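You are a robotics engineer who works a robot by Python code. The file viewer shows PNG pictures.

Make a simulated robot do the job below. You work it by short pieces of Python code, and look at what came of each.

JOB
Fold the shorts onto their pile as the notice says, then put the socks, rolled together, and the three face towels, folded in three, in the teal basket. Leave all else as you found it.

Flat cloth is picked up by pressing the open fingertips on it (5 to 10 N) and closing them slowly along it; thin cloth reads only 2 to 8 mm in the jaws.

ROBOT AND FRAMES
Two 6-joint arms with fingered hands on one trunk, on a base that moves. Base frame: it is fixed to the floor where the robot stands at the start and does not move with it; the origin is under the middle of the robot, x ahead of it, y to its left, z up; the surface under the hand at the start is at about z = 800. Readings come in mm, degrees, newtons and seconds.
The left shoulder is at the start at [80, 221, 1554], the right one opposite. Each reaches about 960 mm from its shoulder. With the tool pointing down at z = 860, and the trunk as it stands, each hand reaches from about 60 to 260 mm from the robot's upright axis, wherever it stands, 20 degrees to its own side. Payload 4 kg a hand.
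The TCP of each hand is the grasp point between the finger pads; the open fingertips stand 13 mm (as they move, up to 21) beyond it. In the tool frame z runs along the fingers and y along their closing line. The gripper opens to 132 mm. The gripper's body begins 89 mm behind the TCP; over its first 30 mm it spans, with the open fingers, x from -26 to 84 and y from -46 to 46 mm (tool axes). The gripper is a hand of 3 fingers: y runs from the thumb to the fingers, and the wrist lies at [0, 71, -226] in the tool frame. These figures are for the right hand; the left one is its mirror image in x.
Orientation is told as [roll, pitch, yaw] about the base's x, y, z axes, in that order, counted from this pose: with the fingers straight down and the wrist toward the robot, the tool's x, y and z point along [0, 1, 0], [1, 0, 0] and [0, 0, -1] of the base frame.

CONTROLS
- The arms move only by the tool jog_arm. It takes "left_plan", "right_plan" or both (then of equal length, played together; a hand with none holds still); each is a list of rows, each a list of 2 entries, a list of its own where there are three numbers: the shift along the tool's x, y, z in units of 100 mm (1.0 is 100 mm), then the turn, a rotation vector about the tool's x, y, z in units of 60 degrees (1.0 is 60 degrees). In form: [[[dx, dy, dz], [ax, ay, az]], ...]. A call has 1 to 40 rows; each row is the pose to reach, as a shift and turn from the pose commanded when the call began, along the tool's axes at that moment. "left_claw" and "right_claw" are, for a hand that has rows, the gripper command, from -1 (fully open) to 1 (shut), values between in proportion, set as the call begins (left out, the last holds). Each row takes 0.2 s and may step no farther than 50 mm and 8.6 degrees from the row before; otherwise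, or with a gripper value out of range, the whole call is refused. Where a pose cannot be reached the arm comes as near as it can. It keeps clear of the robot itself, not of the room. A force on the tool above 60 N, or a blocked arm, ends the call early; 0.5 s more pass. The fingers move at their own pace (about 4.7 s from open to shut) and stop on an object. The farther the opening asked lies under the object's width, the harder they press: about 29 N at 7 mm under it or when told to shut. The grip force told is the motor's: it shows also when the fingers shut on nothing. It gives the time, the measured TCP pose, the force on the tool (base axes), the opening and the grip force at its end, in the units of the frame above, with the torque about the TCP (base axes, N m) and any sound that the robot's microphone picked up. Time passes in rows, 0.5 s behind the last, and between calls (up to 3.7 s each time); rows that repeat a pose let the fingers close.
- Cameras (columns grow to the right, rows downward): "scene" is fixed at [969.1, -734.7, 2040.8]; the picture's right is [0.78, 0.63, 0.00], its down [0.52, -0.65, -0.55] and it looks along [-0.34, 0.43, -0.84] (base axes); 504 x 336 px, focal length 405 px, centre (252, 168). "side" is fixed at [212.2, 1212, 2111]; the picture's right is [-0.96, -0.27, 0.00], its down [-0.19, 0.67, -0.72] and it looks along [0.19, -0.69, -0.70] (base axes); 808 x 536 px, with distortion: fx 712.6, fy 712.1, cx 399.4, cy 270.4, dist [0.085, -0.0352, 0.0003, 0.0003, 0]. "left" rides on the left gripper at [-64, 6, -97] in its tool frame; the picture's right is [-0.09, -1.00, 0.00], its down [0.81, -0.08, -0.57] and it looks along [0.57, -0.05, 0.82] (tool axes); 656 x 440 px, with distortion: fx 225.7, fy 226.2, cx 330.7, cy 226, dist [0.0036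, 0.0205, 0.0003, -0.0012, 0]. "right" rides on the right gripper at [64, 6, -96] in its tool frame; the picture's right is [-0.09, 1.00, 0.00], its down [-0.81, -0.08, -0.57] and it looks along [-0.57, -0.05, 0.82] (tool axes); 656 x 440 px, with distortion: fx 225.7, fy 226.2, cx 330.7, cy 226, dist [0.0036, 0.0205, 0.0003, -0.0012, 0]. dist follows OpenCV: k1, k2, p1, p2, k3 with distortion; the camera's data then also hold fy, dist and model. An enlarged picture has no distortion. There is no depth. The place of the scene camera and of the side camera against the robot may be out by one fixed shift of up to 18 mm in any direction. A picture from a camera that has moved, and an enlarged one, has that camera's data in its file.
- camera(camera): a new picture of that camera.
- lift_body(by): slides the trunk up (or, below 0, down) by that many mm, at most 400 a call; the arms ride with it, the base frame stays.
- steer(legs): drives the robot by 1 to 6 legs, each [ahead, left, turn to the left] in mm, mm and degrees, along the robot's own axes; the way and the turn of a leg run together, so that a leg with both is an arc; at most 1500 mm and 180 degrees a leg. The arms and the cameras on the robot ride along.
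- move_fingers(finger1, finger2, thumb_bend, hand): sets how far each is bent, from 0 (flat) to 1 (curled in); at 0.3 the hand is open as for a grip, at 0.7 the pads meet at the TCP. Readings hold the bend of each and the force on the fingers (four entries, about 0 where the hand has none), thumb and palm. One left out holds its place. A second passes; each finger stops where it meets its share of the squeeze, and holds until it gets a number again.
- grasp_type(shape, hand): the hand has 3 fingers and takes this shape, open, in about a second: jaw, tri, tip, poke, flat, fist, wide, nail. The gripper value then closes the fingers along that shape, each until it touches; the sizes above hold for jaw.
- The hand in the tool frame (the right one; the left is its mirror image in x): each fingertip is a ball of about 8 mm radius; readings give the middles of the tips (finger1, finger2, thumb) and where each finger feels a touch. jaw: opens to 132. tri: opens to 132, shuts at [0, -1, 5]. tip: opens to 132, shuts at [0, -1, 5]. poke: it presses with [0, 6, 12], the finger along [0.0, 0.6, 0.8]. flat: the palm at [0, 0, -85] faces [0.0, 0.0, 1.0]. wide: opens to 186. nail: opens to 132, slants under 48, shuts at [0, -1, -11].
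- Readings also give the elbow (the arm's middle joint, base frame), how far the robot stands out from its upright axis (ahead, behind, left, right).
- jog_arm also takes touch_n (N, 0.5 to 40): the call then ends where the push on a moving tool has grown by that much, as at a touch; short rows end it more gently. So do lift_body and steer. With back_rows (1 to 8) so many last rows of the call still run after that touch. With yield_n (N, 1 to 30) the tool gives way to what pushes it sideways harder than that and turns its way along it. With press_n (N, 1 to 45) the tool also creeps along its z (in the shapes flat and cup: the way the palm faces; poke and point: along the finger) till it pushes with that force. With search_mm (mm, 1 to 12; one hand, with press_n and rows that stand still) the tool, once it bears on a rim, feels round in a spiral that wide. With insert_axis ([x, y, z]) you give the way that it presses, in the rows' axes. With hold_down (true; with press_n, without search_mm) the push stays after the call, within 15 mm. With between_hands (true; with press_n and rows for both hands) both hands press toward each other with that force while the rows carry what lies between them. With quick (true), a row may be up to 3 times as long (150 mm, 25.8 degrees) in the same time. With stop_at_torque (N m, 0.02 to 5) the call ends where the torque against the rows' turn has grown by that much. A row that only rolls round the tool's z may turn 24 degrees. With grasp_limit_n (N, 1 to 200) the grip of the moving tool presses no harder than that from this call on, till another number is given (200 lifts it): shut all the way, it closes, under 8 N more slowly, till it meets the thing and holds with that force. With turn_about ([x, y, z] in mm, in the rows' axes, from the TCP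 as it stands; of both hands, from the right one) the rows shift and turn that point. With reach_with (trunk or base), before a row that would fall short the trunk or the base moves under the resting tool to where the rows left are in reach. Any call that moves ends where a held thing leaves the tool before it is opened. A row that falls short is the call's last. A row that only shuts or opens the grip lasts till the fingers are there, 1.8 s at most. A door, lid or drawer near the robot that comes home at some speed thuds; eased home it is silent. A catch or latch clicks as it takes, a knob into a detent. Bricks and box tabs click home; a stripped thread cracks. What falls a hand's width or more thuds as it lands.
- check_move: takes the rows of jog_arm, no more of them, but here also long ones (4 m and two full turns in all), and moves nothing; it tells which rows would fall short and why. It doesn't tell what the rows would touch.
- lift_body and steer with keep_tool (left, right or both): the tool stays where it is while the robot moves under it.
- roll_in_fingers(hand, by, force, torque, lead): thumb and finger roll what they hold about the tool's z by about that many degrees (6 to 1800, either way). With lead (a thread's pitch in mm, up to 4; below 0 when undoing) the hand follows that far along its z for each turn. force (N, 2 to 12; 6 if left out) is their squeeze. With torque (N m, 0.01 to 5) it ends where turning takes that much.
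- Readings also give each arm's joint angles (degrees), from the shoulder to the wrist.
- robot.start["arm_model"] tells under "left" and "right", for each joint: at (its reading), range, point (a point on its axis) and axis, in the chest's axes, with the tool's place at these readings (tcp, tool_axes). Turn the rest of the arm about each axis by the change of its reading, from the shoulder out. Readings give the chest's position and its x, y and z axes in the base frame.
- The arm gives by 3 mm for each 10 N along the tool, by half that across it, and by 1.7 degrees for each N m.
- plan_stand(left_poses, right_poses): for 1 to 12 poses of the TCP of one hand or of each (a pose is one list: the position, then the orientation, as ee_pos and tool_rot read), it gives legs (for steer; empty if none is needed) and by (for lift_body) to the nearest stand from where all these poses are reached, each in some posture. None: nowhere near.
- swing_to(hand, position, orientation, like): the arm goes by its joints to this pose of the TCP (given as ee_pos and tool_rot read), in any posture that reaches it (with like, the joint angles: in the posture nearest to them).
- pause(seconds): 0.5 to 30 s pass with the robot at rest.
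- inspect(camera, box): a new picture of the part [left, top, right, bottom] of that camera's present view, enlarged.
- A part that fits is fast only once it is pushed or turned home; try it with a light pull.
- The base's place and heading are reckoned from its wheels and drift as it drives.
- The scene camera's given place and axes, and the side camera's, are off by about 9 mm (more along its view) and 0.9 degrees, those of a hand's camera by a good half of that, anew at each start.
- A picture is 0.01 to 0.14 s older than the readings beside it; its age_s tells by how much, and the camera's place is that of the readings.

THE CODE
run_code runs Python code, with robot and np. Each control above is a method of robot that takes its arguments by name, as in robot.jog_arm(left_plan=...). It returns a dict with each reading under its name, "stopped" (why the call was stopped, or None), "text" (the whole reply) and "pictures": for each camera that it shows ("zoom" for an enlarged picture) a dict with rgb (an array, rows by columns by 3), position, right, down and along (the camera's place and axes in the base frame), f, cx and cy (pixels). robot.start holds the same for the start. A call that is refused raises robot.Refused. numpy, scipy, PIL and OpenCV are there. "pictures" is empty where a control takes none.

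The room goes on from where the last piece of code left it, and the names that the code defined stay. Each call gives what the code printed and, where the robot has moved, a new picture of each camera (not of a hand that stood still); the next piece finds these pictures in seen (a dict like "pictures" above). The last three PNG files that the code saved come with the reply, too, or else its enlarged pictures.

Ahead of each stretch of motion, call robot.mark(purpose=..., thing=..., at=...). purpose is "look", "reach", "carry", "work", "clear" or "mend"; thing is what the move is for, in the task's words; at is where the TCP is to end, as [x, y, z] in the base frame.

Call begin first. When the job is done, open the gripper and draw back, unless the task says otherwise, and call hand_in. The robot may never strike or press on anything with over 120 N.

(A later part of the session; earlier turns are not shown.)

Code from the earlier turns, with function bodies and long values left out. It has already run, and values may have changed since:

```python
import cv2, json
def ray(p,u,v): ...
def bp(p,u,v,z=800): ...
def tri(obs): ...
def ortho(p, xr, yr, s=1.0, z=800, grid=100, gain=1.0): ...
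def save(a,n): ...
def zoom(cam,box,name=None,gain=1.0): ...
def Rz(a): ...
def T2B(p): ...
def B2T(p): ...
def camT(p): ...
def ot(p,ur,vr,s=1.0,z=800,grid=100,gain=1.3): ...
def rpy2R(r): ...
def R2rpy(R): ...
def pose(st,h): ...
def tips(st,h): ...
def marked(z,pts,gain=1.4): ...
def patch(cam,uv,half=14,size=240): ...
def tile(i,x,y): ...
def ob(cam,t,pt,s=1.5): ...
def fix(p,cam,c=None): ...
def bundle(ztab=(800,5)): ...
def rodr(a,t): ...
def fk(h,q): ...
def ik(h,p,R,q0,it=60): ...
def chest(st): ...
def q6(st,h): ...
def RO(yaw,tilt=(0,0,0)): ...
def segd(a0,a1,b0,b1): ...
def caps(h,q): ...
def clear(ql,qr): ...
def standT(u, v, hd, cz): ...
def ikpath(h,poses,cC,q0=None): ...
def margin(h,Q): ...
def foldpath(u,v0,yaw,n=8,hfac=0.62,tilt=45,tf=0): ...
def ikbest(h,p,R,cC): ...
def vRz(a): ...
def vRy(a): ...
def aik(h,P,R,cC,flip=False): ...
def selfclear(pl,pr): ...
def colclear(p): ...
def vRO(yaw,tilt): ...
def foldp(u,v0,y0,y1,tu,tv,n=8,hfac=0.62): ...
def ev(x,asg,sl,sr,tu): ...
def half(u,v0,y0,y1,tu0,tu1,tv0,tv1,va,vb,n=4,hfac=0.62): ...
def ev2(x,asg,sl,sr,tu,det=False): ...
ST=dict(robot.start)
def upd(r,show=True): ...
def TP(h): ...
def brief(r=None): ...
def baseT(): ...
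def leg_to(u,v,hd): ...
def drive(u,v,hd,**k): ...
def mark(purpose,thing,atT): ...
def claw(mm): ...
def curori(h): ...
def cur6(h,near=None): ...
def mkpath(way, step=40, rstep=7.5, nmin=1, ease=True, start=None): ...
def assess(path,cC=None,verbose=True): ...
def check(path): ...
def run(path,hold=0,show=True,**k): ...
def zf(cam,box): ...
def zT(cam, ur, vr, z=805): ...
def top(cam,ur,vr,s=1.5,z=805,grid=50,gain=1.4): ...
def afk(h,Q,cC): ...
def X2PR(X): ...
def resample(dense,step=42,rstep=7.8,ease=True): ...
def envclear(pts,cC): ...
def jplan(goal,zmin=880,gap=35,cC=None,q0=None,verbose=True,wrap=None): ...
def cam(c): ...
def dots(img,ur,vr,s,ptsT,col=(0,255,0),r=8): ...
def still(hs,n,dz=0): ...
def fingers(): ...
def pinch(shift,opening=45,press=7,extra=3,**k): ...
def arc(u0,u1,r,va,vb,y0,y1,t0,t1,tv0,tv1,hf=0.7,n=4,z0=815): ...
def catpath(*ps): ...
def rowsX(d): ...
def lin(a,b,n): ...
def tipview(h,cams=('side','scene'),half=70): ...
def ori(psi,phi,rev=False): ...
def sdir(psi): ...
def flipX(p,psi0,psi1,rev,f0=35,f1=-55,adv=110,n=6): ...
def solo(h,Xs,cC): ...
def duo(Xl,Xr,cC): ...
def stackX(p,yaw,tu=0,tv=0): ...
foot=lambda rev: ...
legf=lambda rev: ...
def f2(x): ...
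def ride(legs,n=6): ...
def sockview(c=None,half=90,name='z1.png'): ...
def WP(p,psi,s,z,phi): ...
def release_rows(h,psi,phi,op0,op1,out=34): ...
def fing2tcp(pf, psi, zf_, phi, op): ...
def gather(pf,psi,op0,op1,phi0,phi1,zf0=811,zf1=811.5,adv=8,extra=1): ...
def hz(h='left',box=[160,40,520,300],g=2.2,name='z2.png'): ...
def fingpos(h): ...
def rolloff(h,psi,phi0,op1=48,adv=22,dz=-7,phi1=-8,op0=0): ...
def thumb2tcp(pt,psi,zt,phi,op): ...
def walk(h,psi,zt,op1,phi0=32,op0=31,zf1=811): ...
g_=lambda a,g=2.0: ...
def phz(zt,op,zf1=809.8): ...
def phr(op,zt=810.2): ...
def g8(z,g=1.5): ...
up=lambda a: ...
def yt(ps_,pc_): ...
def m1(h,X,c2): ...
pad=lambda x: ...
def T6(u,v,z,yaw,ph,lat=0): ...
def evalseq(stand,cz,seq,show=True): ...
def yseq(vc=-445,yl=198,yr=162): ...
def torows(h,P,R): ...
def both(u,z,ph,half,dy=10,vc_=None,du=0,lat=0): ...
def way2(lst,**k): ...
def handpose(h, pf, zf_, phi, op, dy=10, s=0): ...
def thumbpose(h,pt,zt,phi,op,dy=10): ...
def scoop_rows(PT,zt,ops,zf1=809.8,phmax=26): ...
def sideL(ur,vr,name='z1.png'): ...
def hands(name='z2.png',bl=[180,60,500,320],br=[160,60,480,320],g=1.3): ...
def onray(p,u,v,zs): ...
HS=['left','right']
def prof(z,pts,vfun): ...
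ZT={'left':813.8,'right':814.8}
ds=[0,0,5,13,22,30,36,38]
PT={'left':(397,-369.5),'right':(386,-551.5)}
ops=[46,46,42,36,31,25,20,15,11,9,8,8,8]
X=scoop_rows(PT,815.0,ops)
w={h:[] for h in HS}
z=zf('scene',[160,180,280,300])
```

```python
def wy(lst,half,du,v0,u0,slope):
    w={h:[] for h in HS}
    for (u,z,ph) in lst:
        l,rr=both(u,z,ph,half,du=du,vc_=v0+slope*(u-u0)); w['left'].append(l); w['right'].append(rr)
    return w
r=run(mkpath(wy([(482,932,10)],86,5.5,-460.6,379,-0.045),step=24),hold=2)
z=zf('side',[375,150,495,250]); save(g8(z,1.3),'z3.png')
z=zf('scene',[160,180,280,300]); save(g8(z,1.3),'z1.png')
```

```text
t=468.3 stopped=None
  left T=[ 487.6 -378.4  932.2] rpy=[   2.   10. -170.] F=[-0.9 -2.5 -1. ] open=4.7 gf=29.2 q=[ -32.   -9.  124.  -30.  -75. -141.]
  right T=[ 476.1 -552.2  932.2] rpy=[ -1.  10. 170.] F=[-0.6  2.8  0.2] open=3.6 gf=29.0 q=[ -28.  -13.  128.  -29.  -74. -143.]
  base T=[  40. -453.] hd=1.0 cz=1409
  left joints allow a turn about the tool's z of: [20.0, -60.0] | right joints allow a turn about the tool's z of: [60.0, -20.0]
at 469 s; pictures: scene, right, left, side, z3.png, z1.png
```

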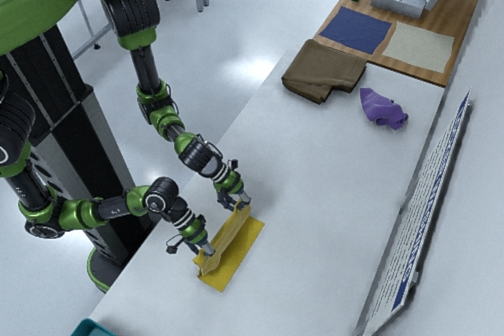

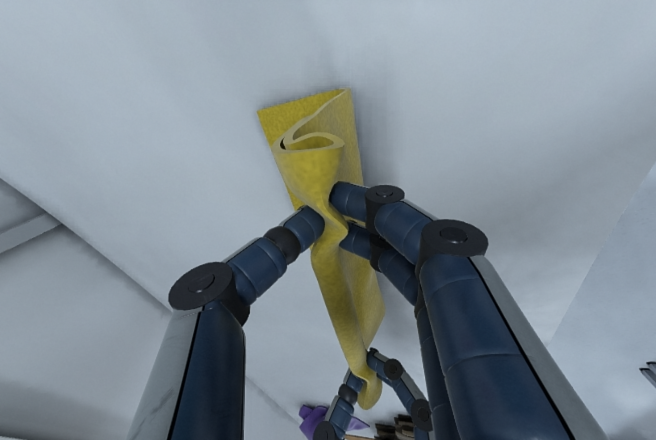

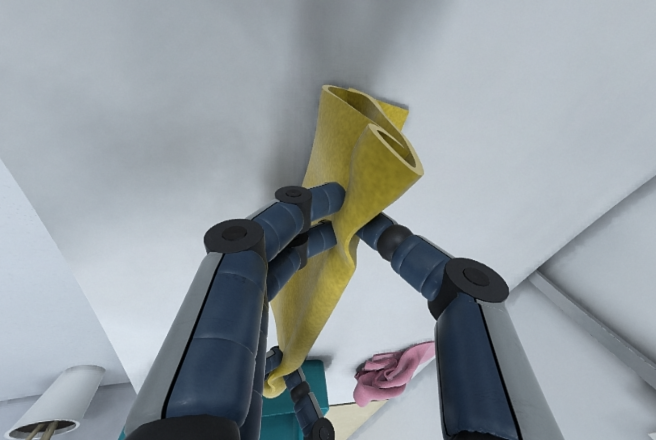

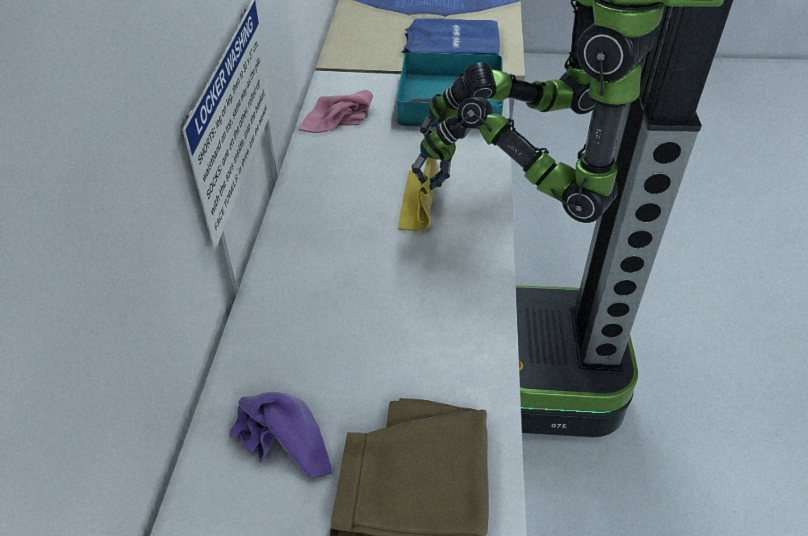

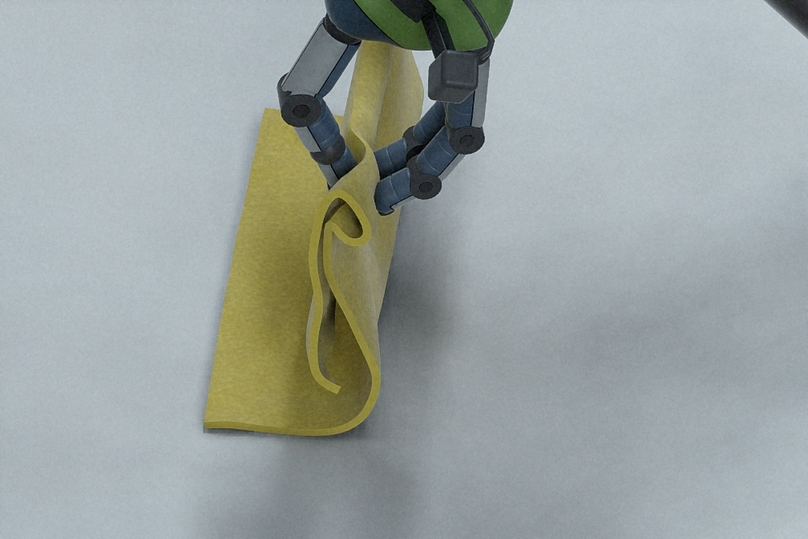

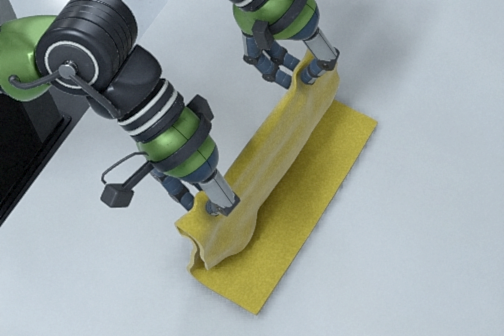

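```python
z=zf('side',[375,150,495,250])
print('base')
P=prof(z,[(204,426),(250,427),(310,432),(350,424),(371,405),(377,378),(368,350),(345,305),(329,262),(327,232),(335,224),(347,238),(362,242),(366,228),(355,205),(341,194)],lambda u:-333)
print('flap')
P=prof(z,[(341,194),(325,205),(314,240),(314,275),(319,305),(316,340),(316,368),(325,383),(338,391)],lambda u:-335)
save(top('scene',(380,620),(-640,-300),s=2.5),'z2.png')
```

```text
base
[ 561. -333.  805.] 0
[ 538. -333.  806.] 24
[ 507. -333.  805.] 55
[ 486. -333.  812.] 76
[ 476. -333.  825.] 93
[ 473. -333.  843.] 111
[ 478. -333.  861.] 130
[ 491. -333.  889.] 161
[ 499. -333.  916.] 188
[ 500. -333.  934.] 207
[ 497. -333.  940.] 213
[ 491. -333.  931.] 224
[ 483. -333.  929.] 231
[ 481. -333.  938.] 240
[ 487. -333.  952.] 255
[ 494. -333.  958.] 264
flap
[ 494. -335.  957.] 0
[ 502. -335.  949.] 10
[ 507. -335.  927.] 33
[ 506. -335.  906.] 55
[ 504. -335.  887.] 74
[ 505. -335.  864.] 96
[ 504. -335.  846.] 115
[ 500. -335.  836.] 125
[ 493. -335.  831.] 134
at 469 s; pictures: z2.png
```

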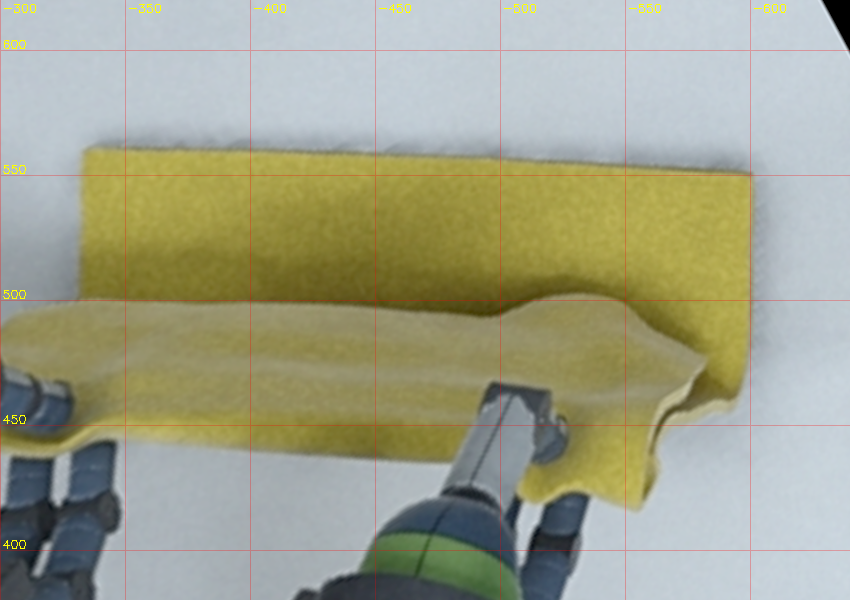

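```python
r=run(mkpath(wy([(460,921,0),(476,907,-9),(517,888,-22),(543,857,-31),(549,837,-34)],86,5.5,-460.6,379,-0.04),step=22),hold=2)
z=zf('side',[360,170,470,250]); save(g8(z,1.3),'z3.png')
a,b=hands(bl=[100,20,560,330],br=[100,20,560,330],g=1.0)
```

```text
t=472.0 stopped=None
  left T=[ 554.5 -381.3  837.4] rpy=[  -6.  -33. -168.] F=[ 0.5 -1.1  2.2] open=4.7 gf=28.7 q=[ -19.   24.   70.   -8.  -90. -154.]
  right T=[ 544.2 -553.7  838.3] rpy=[  7. -33. 168.] F=[-0.9  3.2  5.5] open=3.6 gf=29.2 q=[ -14.   19.   77.   -8.  -92. -157.]
  base T=[  40. -453.] hd=1.0 cz=1410
  left joints allow a turn about the tool's z of: [20.0, -80.0] | right joints allow a turn about the tool's z of: [60.0, -10.0]
at 472 s; pictures: scene, right, left, side, z3.png, z2.png
```

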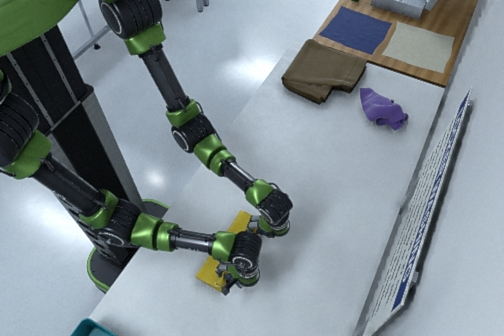

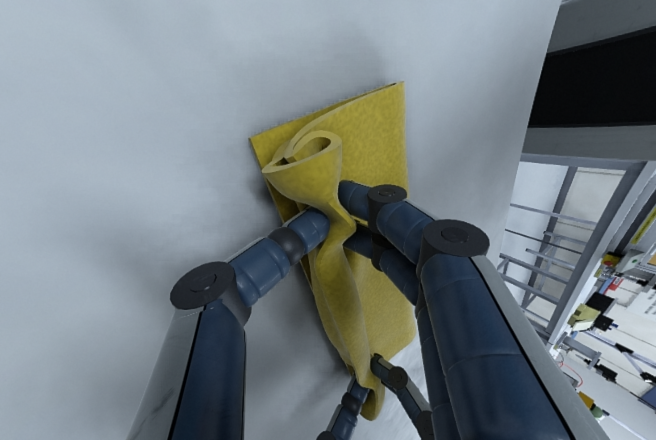

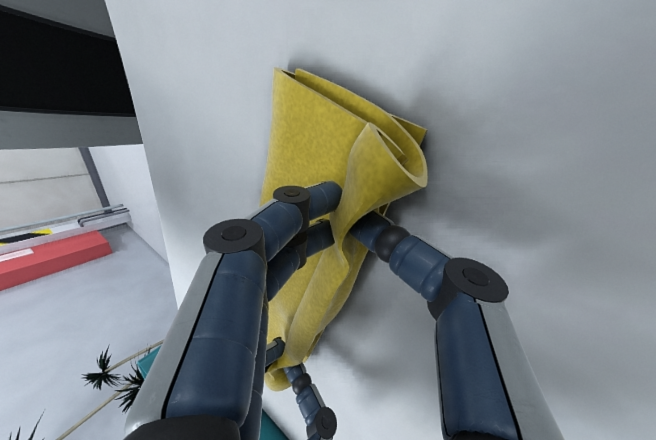

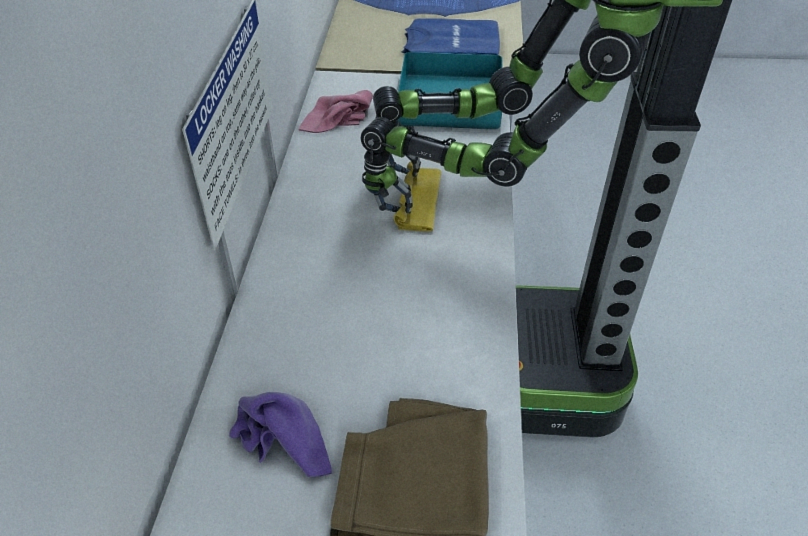

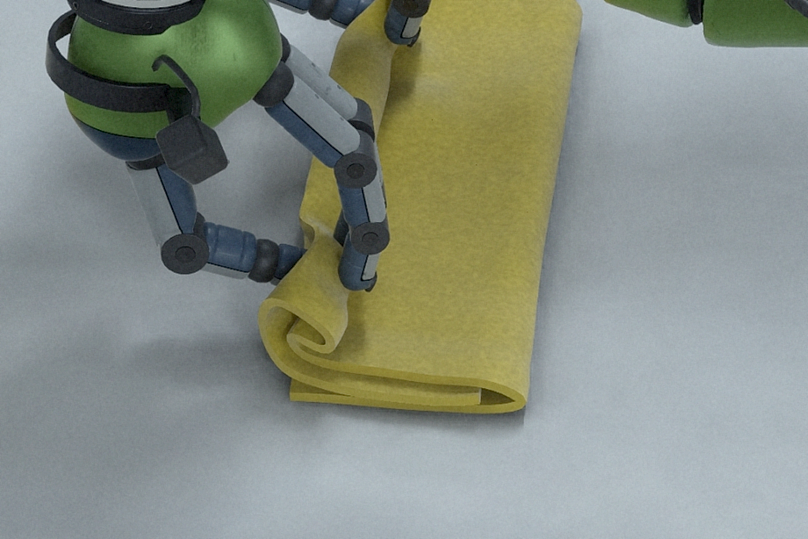

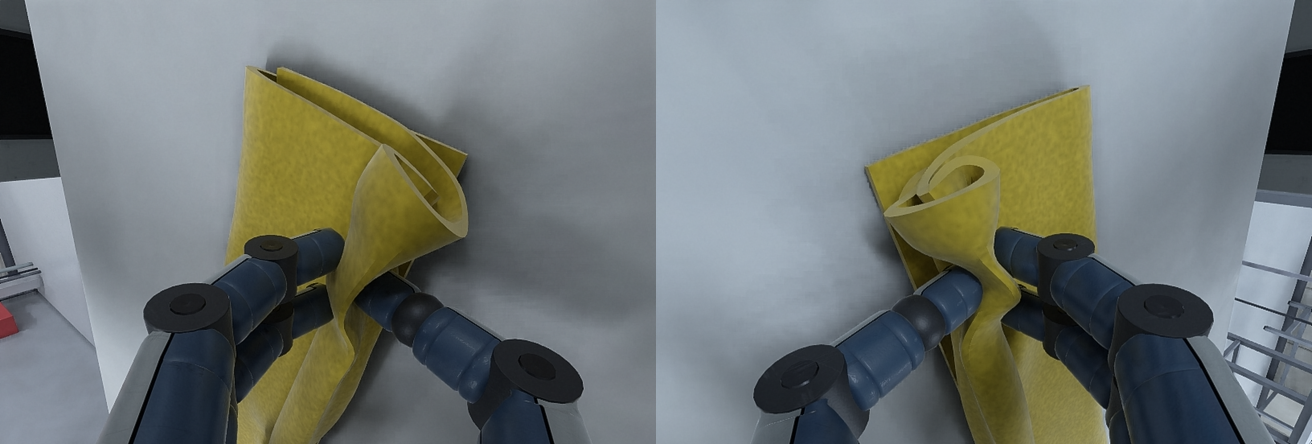

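```python
mark('clear','yellow face towel',[565,-467,832])
PF={h:fingpos(h) for h in HS}; print(PF)
ops=[5,10,16,21,27,32,38,43,48,48]; phs=np.r_[np.linspace(-33,-16,9),-16]
X={h:np.array([handpose(h,PF[h][:2],PF[h][2]+0.3*i,p,o) for i,(o,p) in enumerate(zip(ops,phs))]) for h in HS}
r=run(rowsX(X),left_claw=claw(48),right_claw=claw(48)); fingers()
z=zf('side',[360,170,470,250]); save(g8(z,1.3),'z3.png')
a,b=hands(bl=[100,20,560,330],br=[100,20,560,330],g=1.0)
```

```text
{'left': array([ 545.1, -382.2,  837.9]), 'right': array([ 535.1, -552. ,  837.4])}
t=475.1 stopped=None
  left T=[ 576.4 -376.3  836.6] rpy=[  -3.  -16. -169.] F=[-0.3 -0.1  0.5] open=48.9 gf=0.0 q=[ -20.   15.   84.  -14.  -79. -151.]
  right T=[ 566.4 -557.5  836.1] rpy=[  3. -16. 170.] F=[-0.6  1.2  0.8] open=49.1 gf=0.0 q=[ -15.   11.   89.  -13.  -79. -154.]
  base T=[  40. -453.] hd=1.0 cz=1409
  left joints allow a turn about the tool's z of: [20.0, -80.0] | right joints allow a turn about the tool's z of: [80.0, -10.0]
left tips [[543.0, -370.0, 840.0], [547.0, -393.0, 840.0], [608.0, -371.0, 823.0]] ff [0.0, 0.1, 0.0, 0.1, 0.1, 0.1]
right tips [[531.0, -564.0, 841.0], [536.0, -540.0, 839.0], [598.0, -563.0, 823.0]] ff [0.0, 0.1, 0.0, 0.1, 0.0, 0.1]
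at 475 s; pictures: scene, right, left, side, z3.png, z2.png
```

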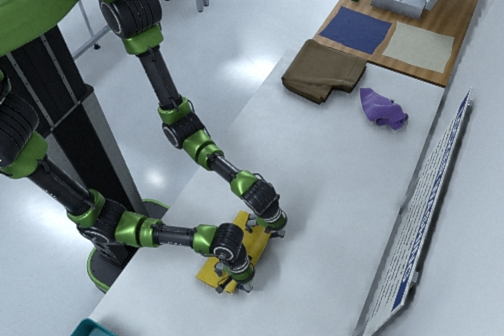

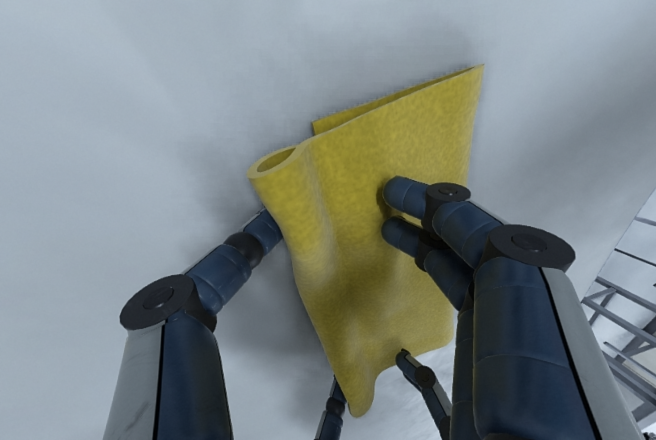

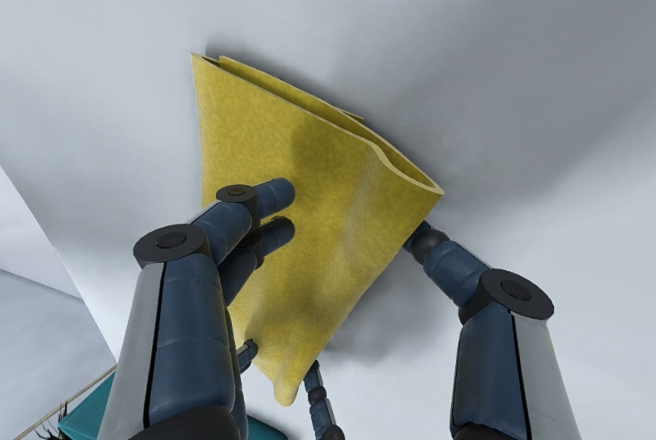

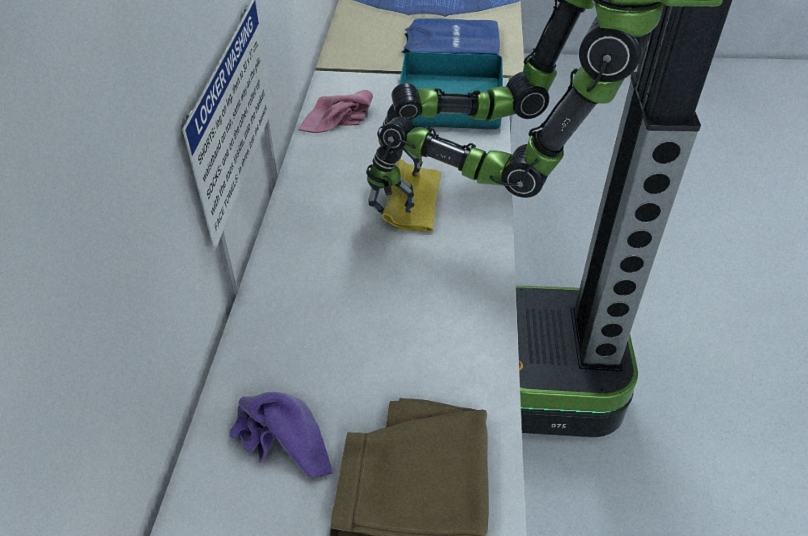

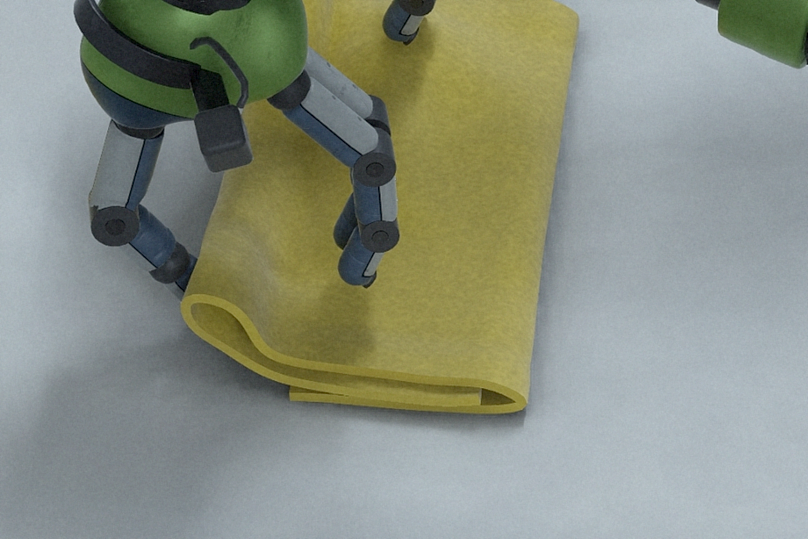

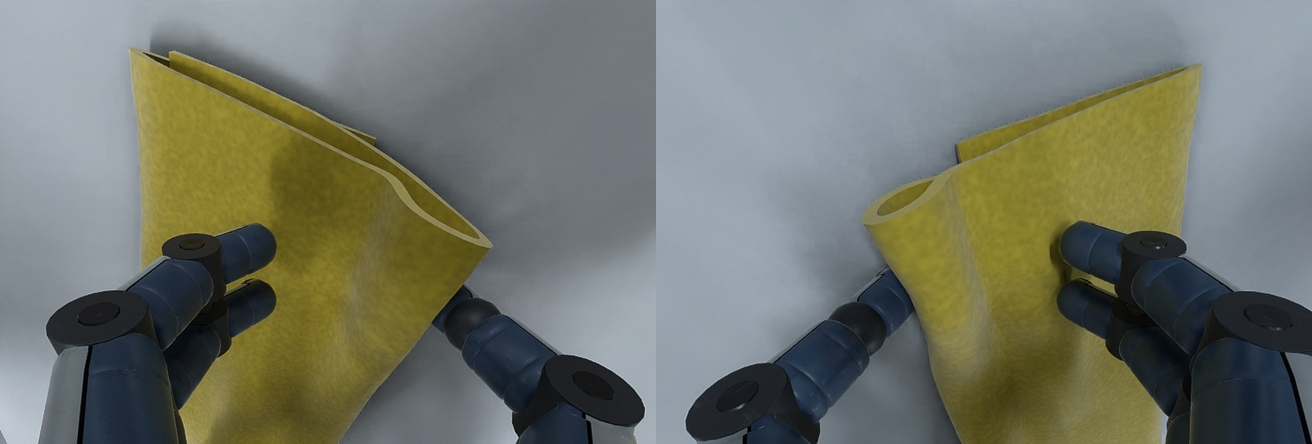

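```python
mark('mend','yellow face towel',[585,-467,825])
T0={h:B2T(tips(ST,h))[2] for h in HS}; print(T0)
ops=[46,40,35,29,24,18,13,8,6,6,6]; fr=np.clip(np.arange(1,12)/8,0,1)
X={h:np.array([thumbpose(h,(T0[h][0]-10*f,T0[h][1]+(-2 if h=='left' else 2)*f),T0[h][2]-7*f,-16-17*f,o) for o,f in zip(ops,fr)]) for h in HS}
evalseq((40,-453,1),1409,[('end',X['left'][-1],X['right'][-1])])
r=run(rowsX(X),left_claw=1,right_claw=1); fingers()
z=zf('side',[360,170,470,250]); save(g8(z,1.3),'z3.png')
a,b=hands(bl=[100,20,560,330],br=[100,20,560,330],g=1.0)
```

```text
{'left': array([ 607.6, -370.7,  822.9]), 'right': array([ 597.6, -563.3,  823.1])}
end      L  17(J6) R  14(J6) gap  40 col 188 env   7 [ -17.   30.   58.   -8.  -83. -155.] [ -13.   25.   66.   -8.  -86. -158.]
t=477.8 stopped=None
  left T=[ 590.  -375.4  825.8] rpy=[  -6.  -32. -168.] F=[0.3 0.2 1.8] open=0.0 gf=29.7 q=[ -17.   29.   60.   -8.  -84. -155.]
  right T=[ 579.9 -559.7  825.2] rpy=[  6. -32. 168.] F=[-0.5  2.4  2.9] open=0.0 gf=28.6 q=[ -13.   25.   67.   -8.  -86. -158.]
  base T=[  40. -453.] hd=1.0 cz=1409
  left joints allow a turn about the tool's z of: [10.0, -60.0] | right joints allow a turn about the tool's z of: [70.0, -10.0]
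left tips [[578.0, -365.0, 825.0], [583.0, -389.0, 823.0], [596.0, -373.0, 816.0]] ff [0.1, 0.0, 0.0, 0.0, 0.0, 0.0]
right tips [[568.0, -570.0, 825.0], [573.0, -547.0, 823.0], [587.0, -562.0, 815.0]] ff [0.1, 0.0, 0.1, 0.0, 0.0, 0.0]
at 478 s; pictures: scene, right, left, side, z3.png, z2.png
```

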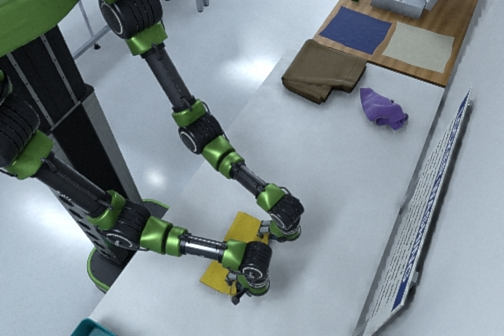

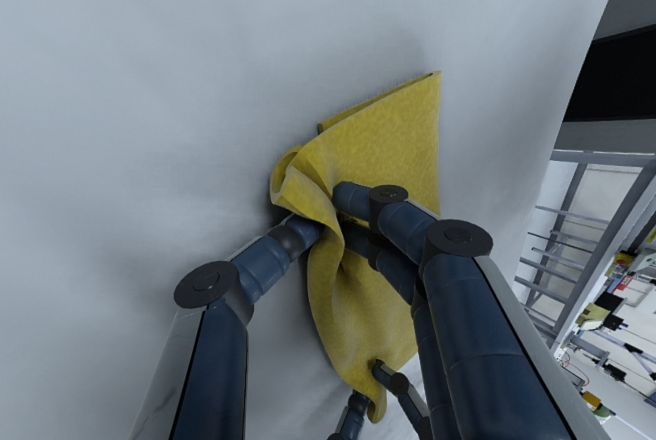

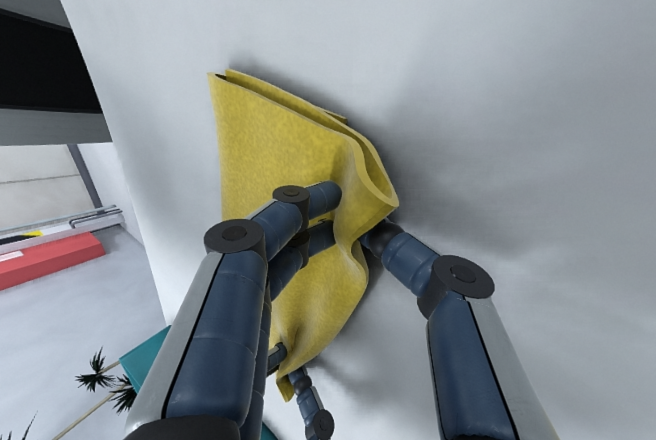

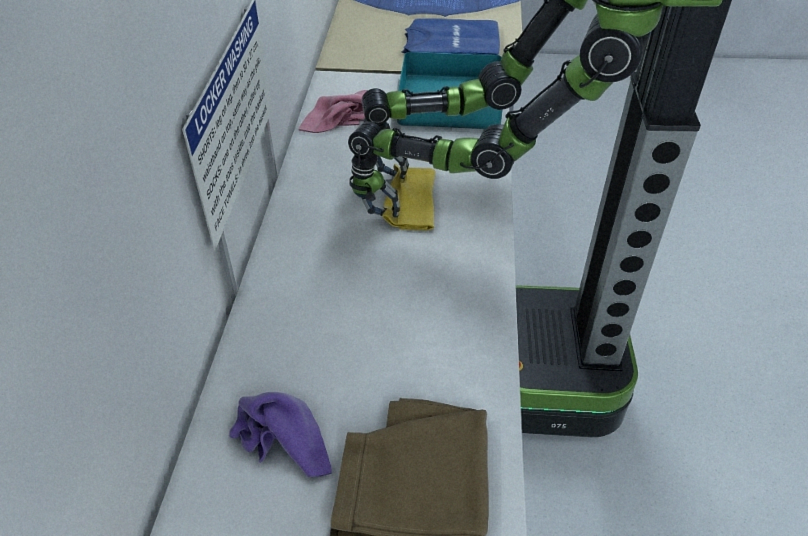

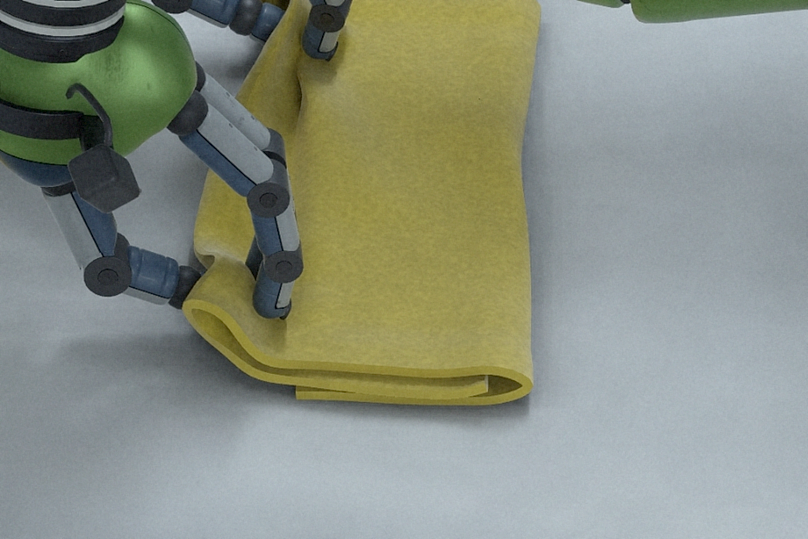

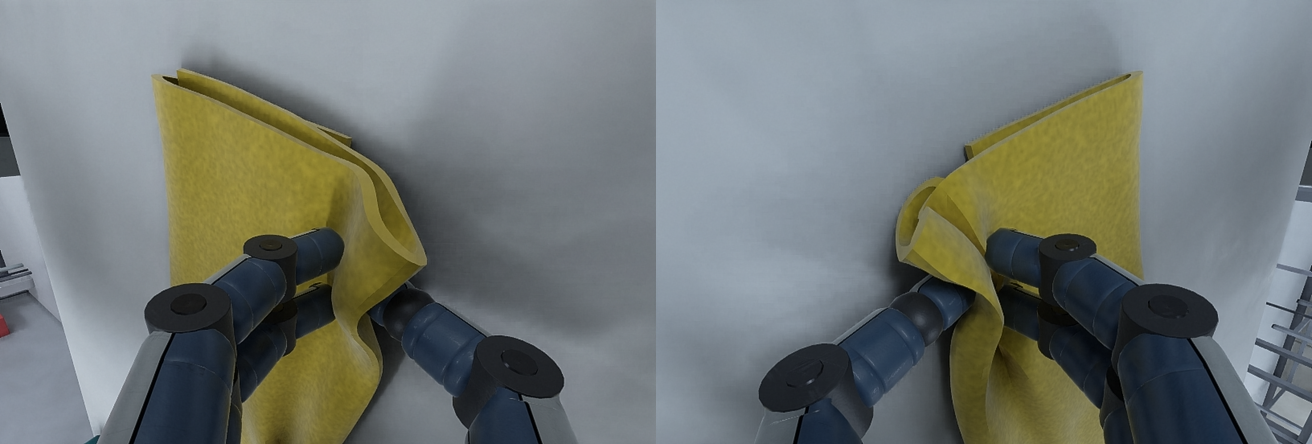

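```python
mark('work','yellow face towel',[540,-467,832])
r=run(mkpath(wy([(565,868,-28),(515,910,-16),(452,924,-2)],91,4,-467.5,585,-0.03),step=24),hold=2)
z=zf('side',[375,150,495,250]); save(g8(z,1.3),'z3.png')
save(top('scene',(380,620),(-640,-300),s=2.5),'z2.png')
```

```text
t=480.5 stopped=None
  left T=[ 456.  -372.2  924.9] rpy=[  -0.   -2. -170.] F=[-0.1 -0.3 -0.4] open=0.0 gf=29.5 q=[ -30.   -6.  124.  -23.  -86. -146.]
  right T=[ 447.6 -554.6  924.6] rpy=[  0.  -2. 170.] F=[-0.8  1.1  0. ] open=0.5 gf=29.1 q=[ -26.  -10.  127.  -22.  -85. -148.]
  base T=[  40. -453.] hd=1.0 cz=1409
  left joints allow a turn about the tool's z of: [20.0, -50.0] | right joints allow a turn about the tool's z of: [50.0, -20.0]
at 481 s; pictures: scene, right, left, side, z3.png, z2.png
```

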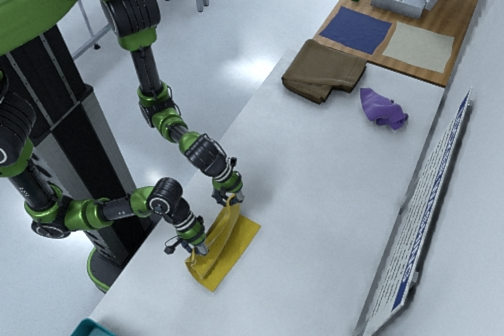

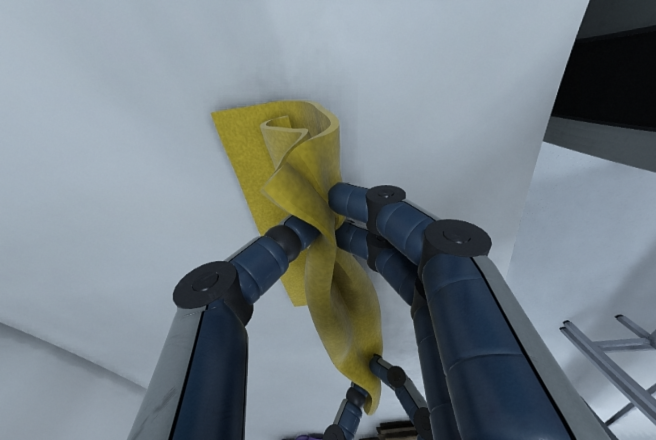

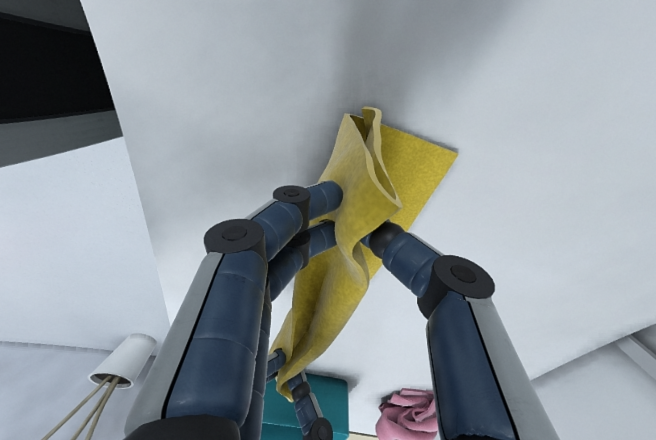

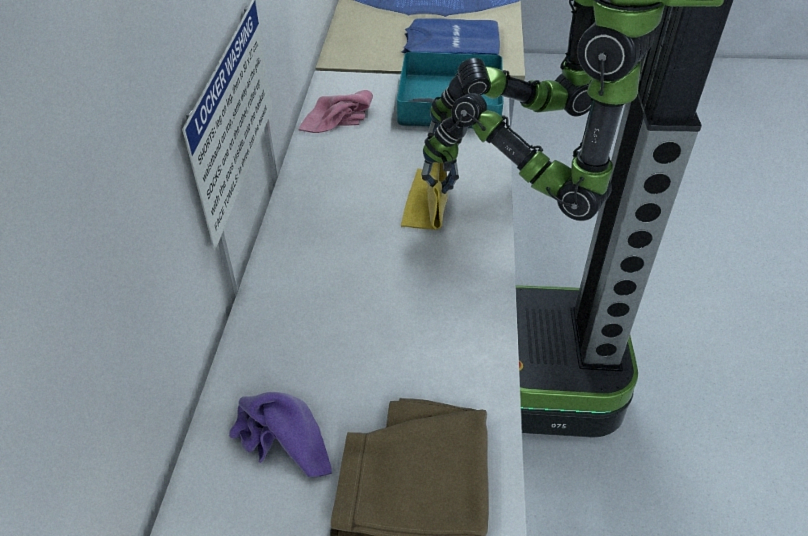

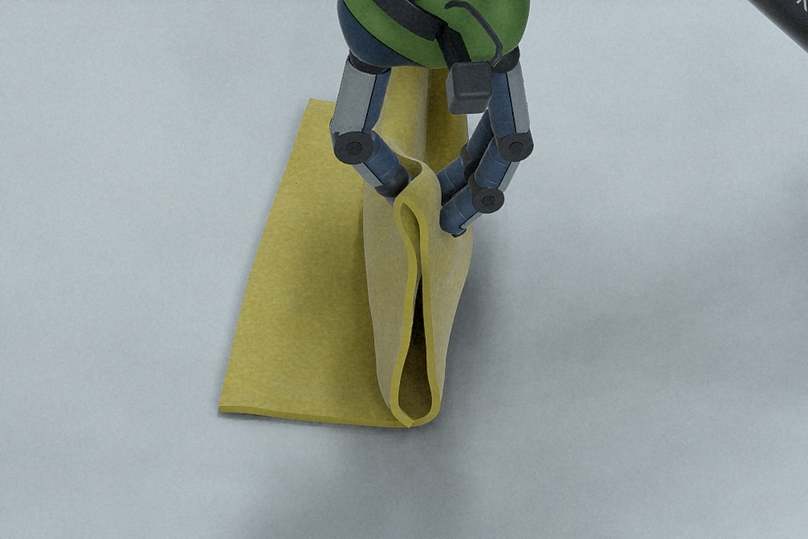

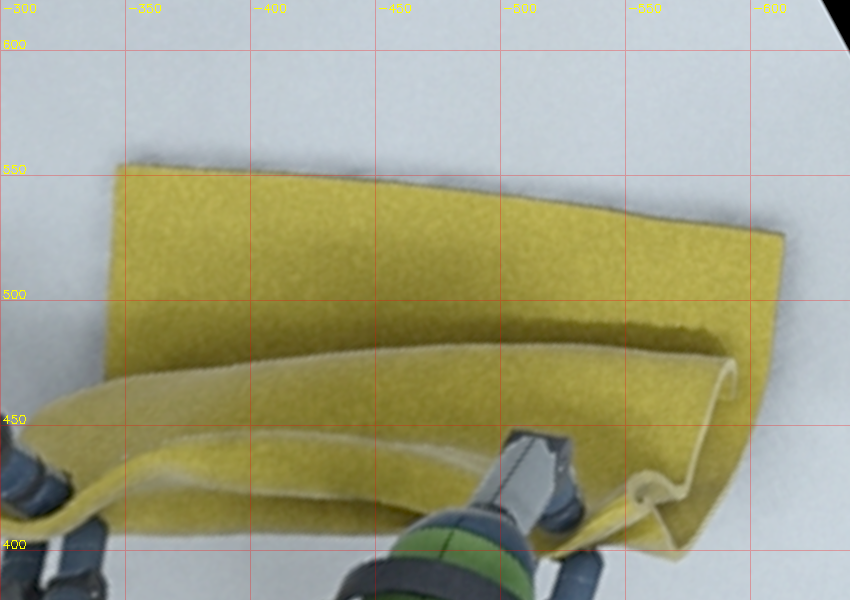

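```python
zs=zf('scene',[170,230,240,305]); save(g8(zs,1.3),'z1.png')
zr=zf('right',[190,80,400,260]); save(g8(zr,1.2),'z2.png')
z=zf('side',[375,150,495,250])
print('base')
P=prof(z,[(219,410),(300,417),(390,422),(420,422),(436,408),(433,370),(428,300),(424,240),(420,205),(405,195)],lambda u:-344)
print('flap')
P=prof(z,[(405,195),(399,205),(408,235),(411,275),(406,340),(396,400),(400,415),(412,425)],lambda u:-336)
```

```text
base
[ 554. -344.  807.] 0
[ 513. -344.  805.] 42
[ 466. -344.  805.] 88
[ 451. -344.  806.] 103
[ 443. -344.  816.] 116
[ 446. -344.  841.] 141
[ 450. -344.  886.] 187
[ 453. -344.  924.] 225
[ 456. -344.  945.] 246
[ 463. -344.  951.] 256
flap
[ 463. -336.  957.] 0
[ 466. -336.  951.] 7
[ 461. -336.  933.] 26
[ 459. -336.  908.] 50
[ 460. -336.  867.] 92
[ 464. -336.  827.] 132
[ 461. -336.  817.] 142
[ 455. -336.  811.] 151
at 481 s; pictures: z1.png, z2.png
```

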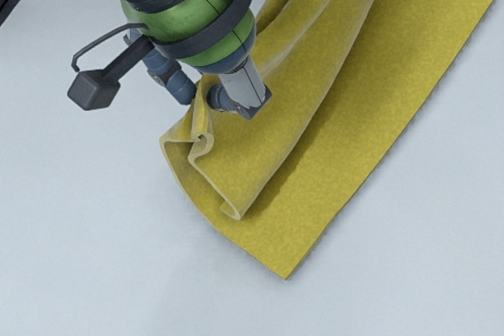

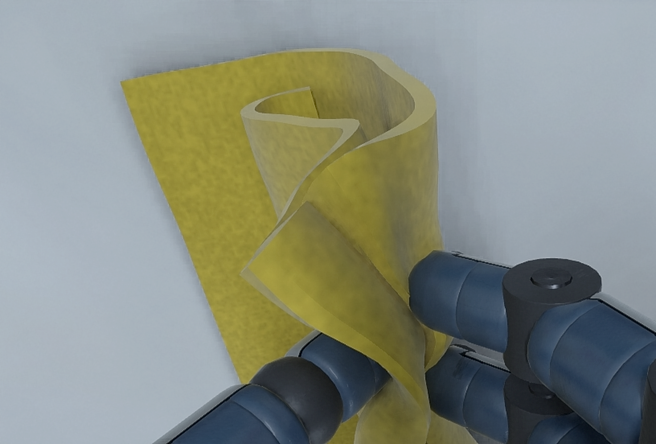

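```python
for nm,a,b in [('far corner',(286,279),(122,82)),('flap tip',(222,209),(310,88)),('hook',(238,218),(245,110)),('kink',(190,158),(352,122)),('outer bulge',(162,140),(428,115)),('outer low',(195,210),(375,58)),('outer low2',(215,232),(310,50))]:
    X,e=tri([(zs,*a),(zr,*b)]); print(nm,B2T(X).round(0),np.round(e,1))
fingers()
zz=zf('side',[410,140,470,200]); save(g8(zz,1.3),'z3.png')
```

```text
far corner [ 529. -614.  813.] [0.8 0.8]
flap tip [ 469. -597.  825.] [0.6 0.6]
hook [ 486. -600.  841.] [1.9 1.9]
kink [ 451. -595.  892.] [0. 0.]
outer bulge [ 434. -597.  911.] [1.3 1.3]
outer low [ 447. -599.  803.] [2.7 2.7]
outer low2 [ 467. -607.  804.] [1.8 1.8]
left tips [[446.0, -361.0, 919.0], [452.0, -385.0, 920.0], [466.0, -370.0, 919.0]] ff [0.1, 0.1, 0.0, 0.1, 0.0, 0.0]
right tips [[439.0, -566.0, 922.0], [444.0, -541.0, 919.0], [460.0, -556.0, 919.0]] ff [0.1, 0.0, 0.0, 0.0, 0.0, 0.0]
at 481 s; pictures: z3.png
```

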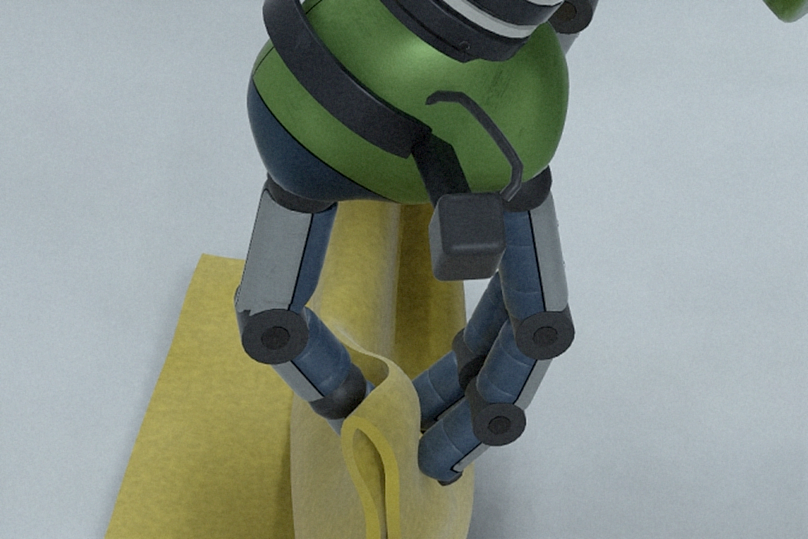

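```python
w={'left':[T6(455,-375,948,190,2),T6(438,-378,940,190,2)],'right':[T6(440,-557,946,170,2),T6(413,-559,934,170,2)]}
r=run(mkpath(w,step=20),hold=2)
z=zf('side',[375,150,495,250]); save(g8(z,1.3),'z3.png')
save(top('scene',(360,600),(-650,-310),s=2.5),'z2.png')
zs=zf('scene',[160,220,240,305]); zr=zf('right',[190,60,420,260]); save(np.hstack([cv2.resize(g8(zs,1.3),(660,440)),g8(zr,1.2)]),'z1.png')
```

```text
t=481.9 stopped=None
  left T=[ 438.4 -378.2  939.7] rpy=[   0.    2. -170.] F=[-0.1 -0.2 -0.3] open=0.0 gf=29.7 q=[ -34.  -10.  128.  -28.  -86. -143.]
  right T=[ 413.8 -558.7  933.8] rpy=[ -0.   2. 170.] F=[-0.4 -0.   0.2] open=0.5 gf=28.7 q=[ -30.  -18.  134.  -26.  -82. -144.]
  base T=[  40. -453.] hd=1.0 cz=1409
  left joints allow a turn about the tool's z of: [20.0, -50.0] | right joints allow a turn about the tool's z of: [50.0, -20.0]
Traceback (most recent call last):
  File "code187", line 5, in <module>
    zs=zf('scene',[160,220,240,305]); zr=zf('right',[190,60,420,260]); save(np.hstack([cv2.resize(g8(zs,1.3),(660,440)),g8(zr,1.2)]),'z1.png')
                                                                            ~~~~~~~~~^^^^^^^^^^^^^^^^^^^^^^^^^^^^^^^^^^^^^^^^^^^^^^^
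ValueError: all the input array dimensions except for the concatenation axis must match exactly, but along dimension 0, the array at index 0 has size 440 and the array at index 1 has size 444
at 482 s; pictures: scene, right, left, side, z3.png, z2.png
```

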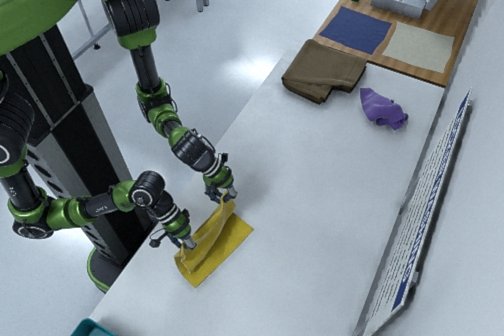

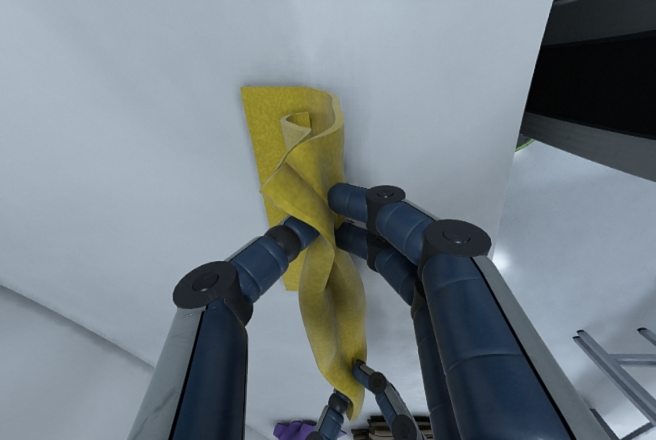

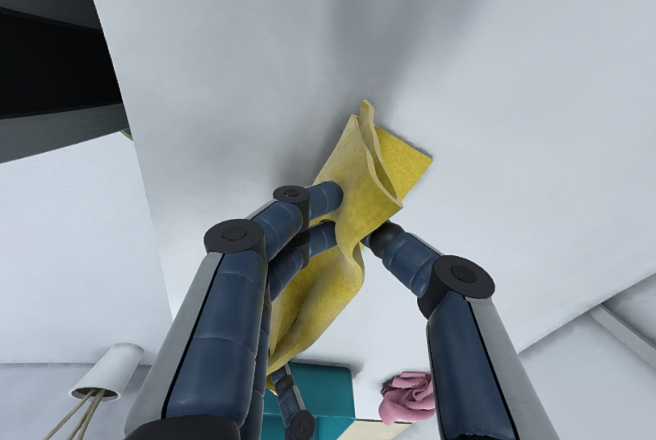

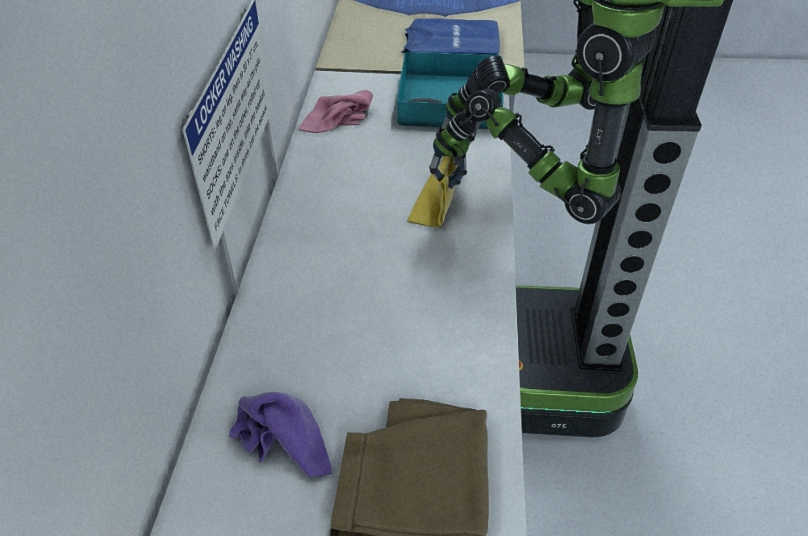

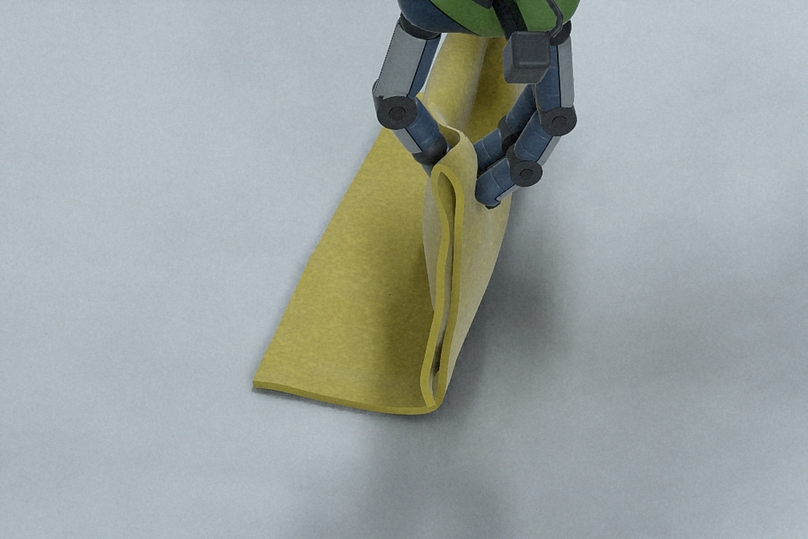

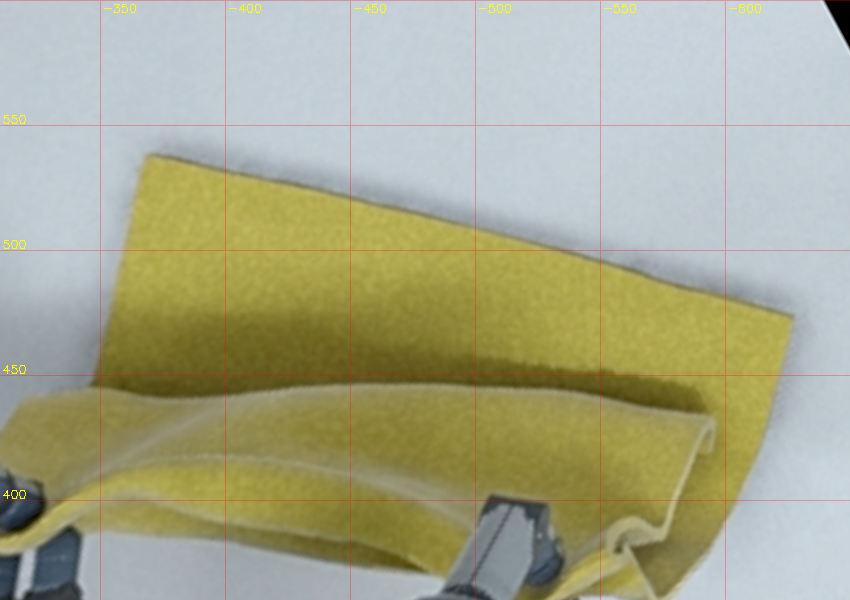

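```python
save(g8(zs,1.3),'z1.png'); save(g8(zr,1.2),'z2.png')
zl=zf('left',[260,60,490,260]); save(g8(zl,1.2),'z3.png')
```

```text
at 482 s; pictures: z1.png, z2.png, z3.png
```

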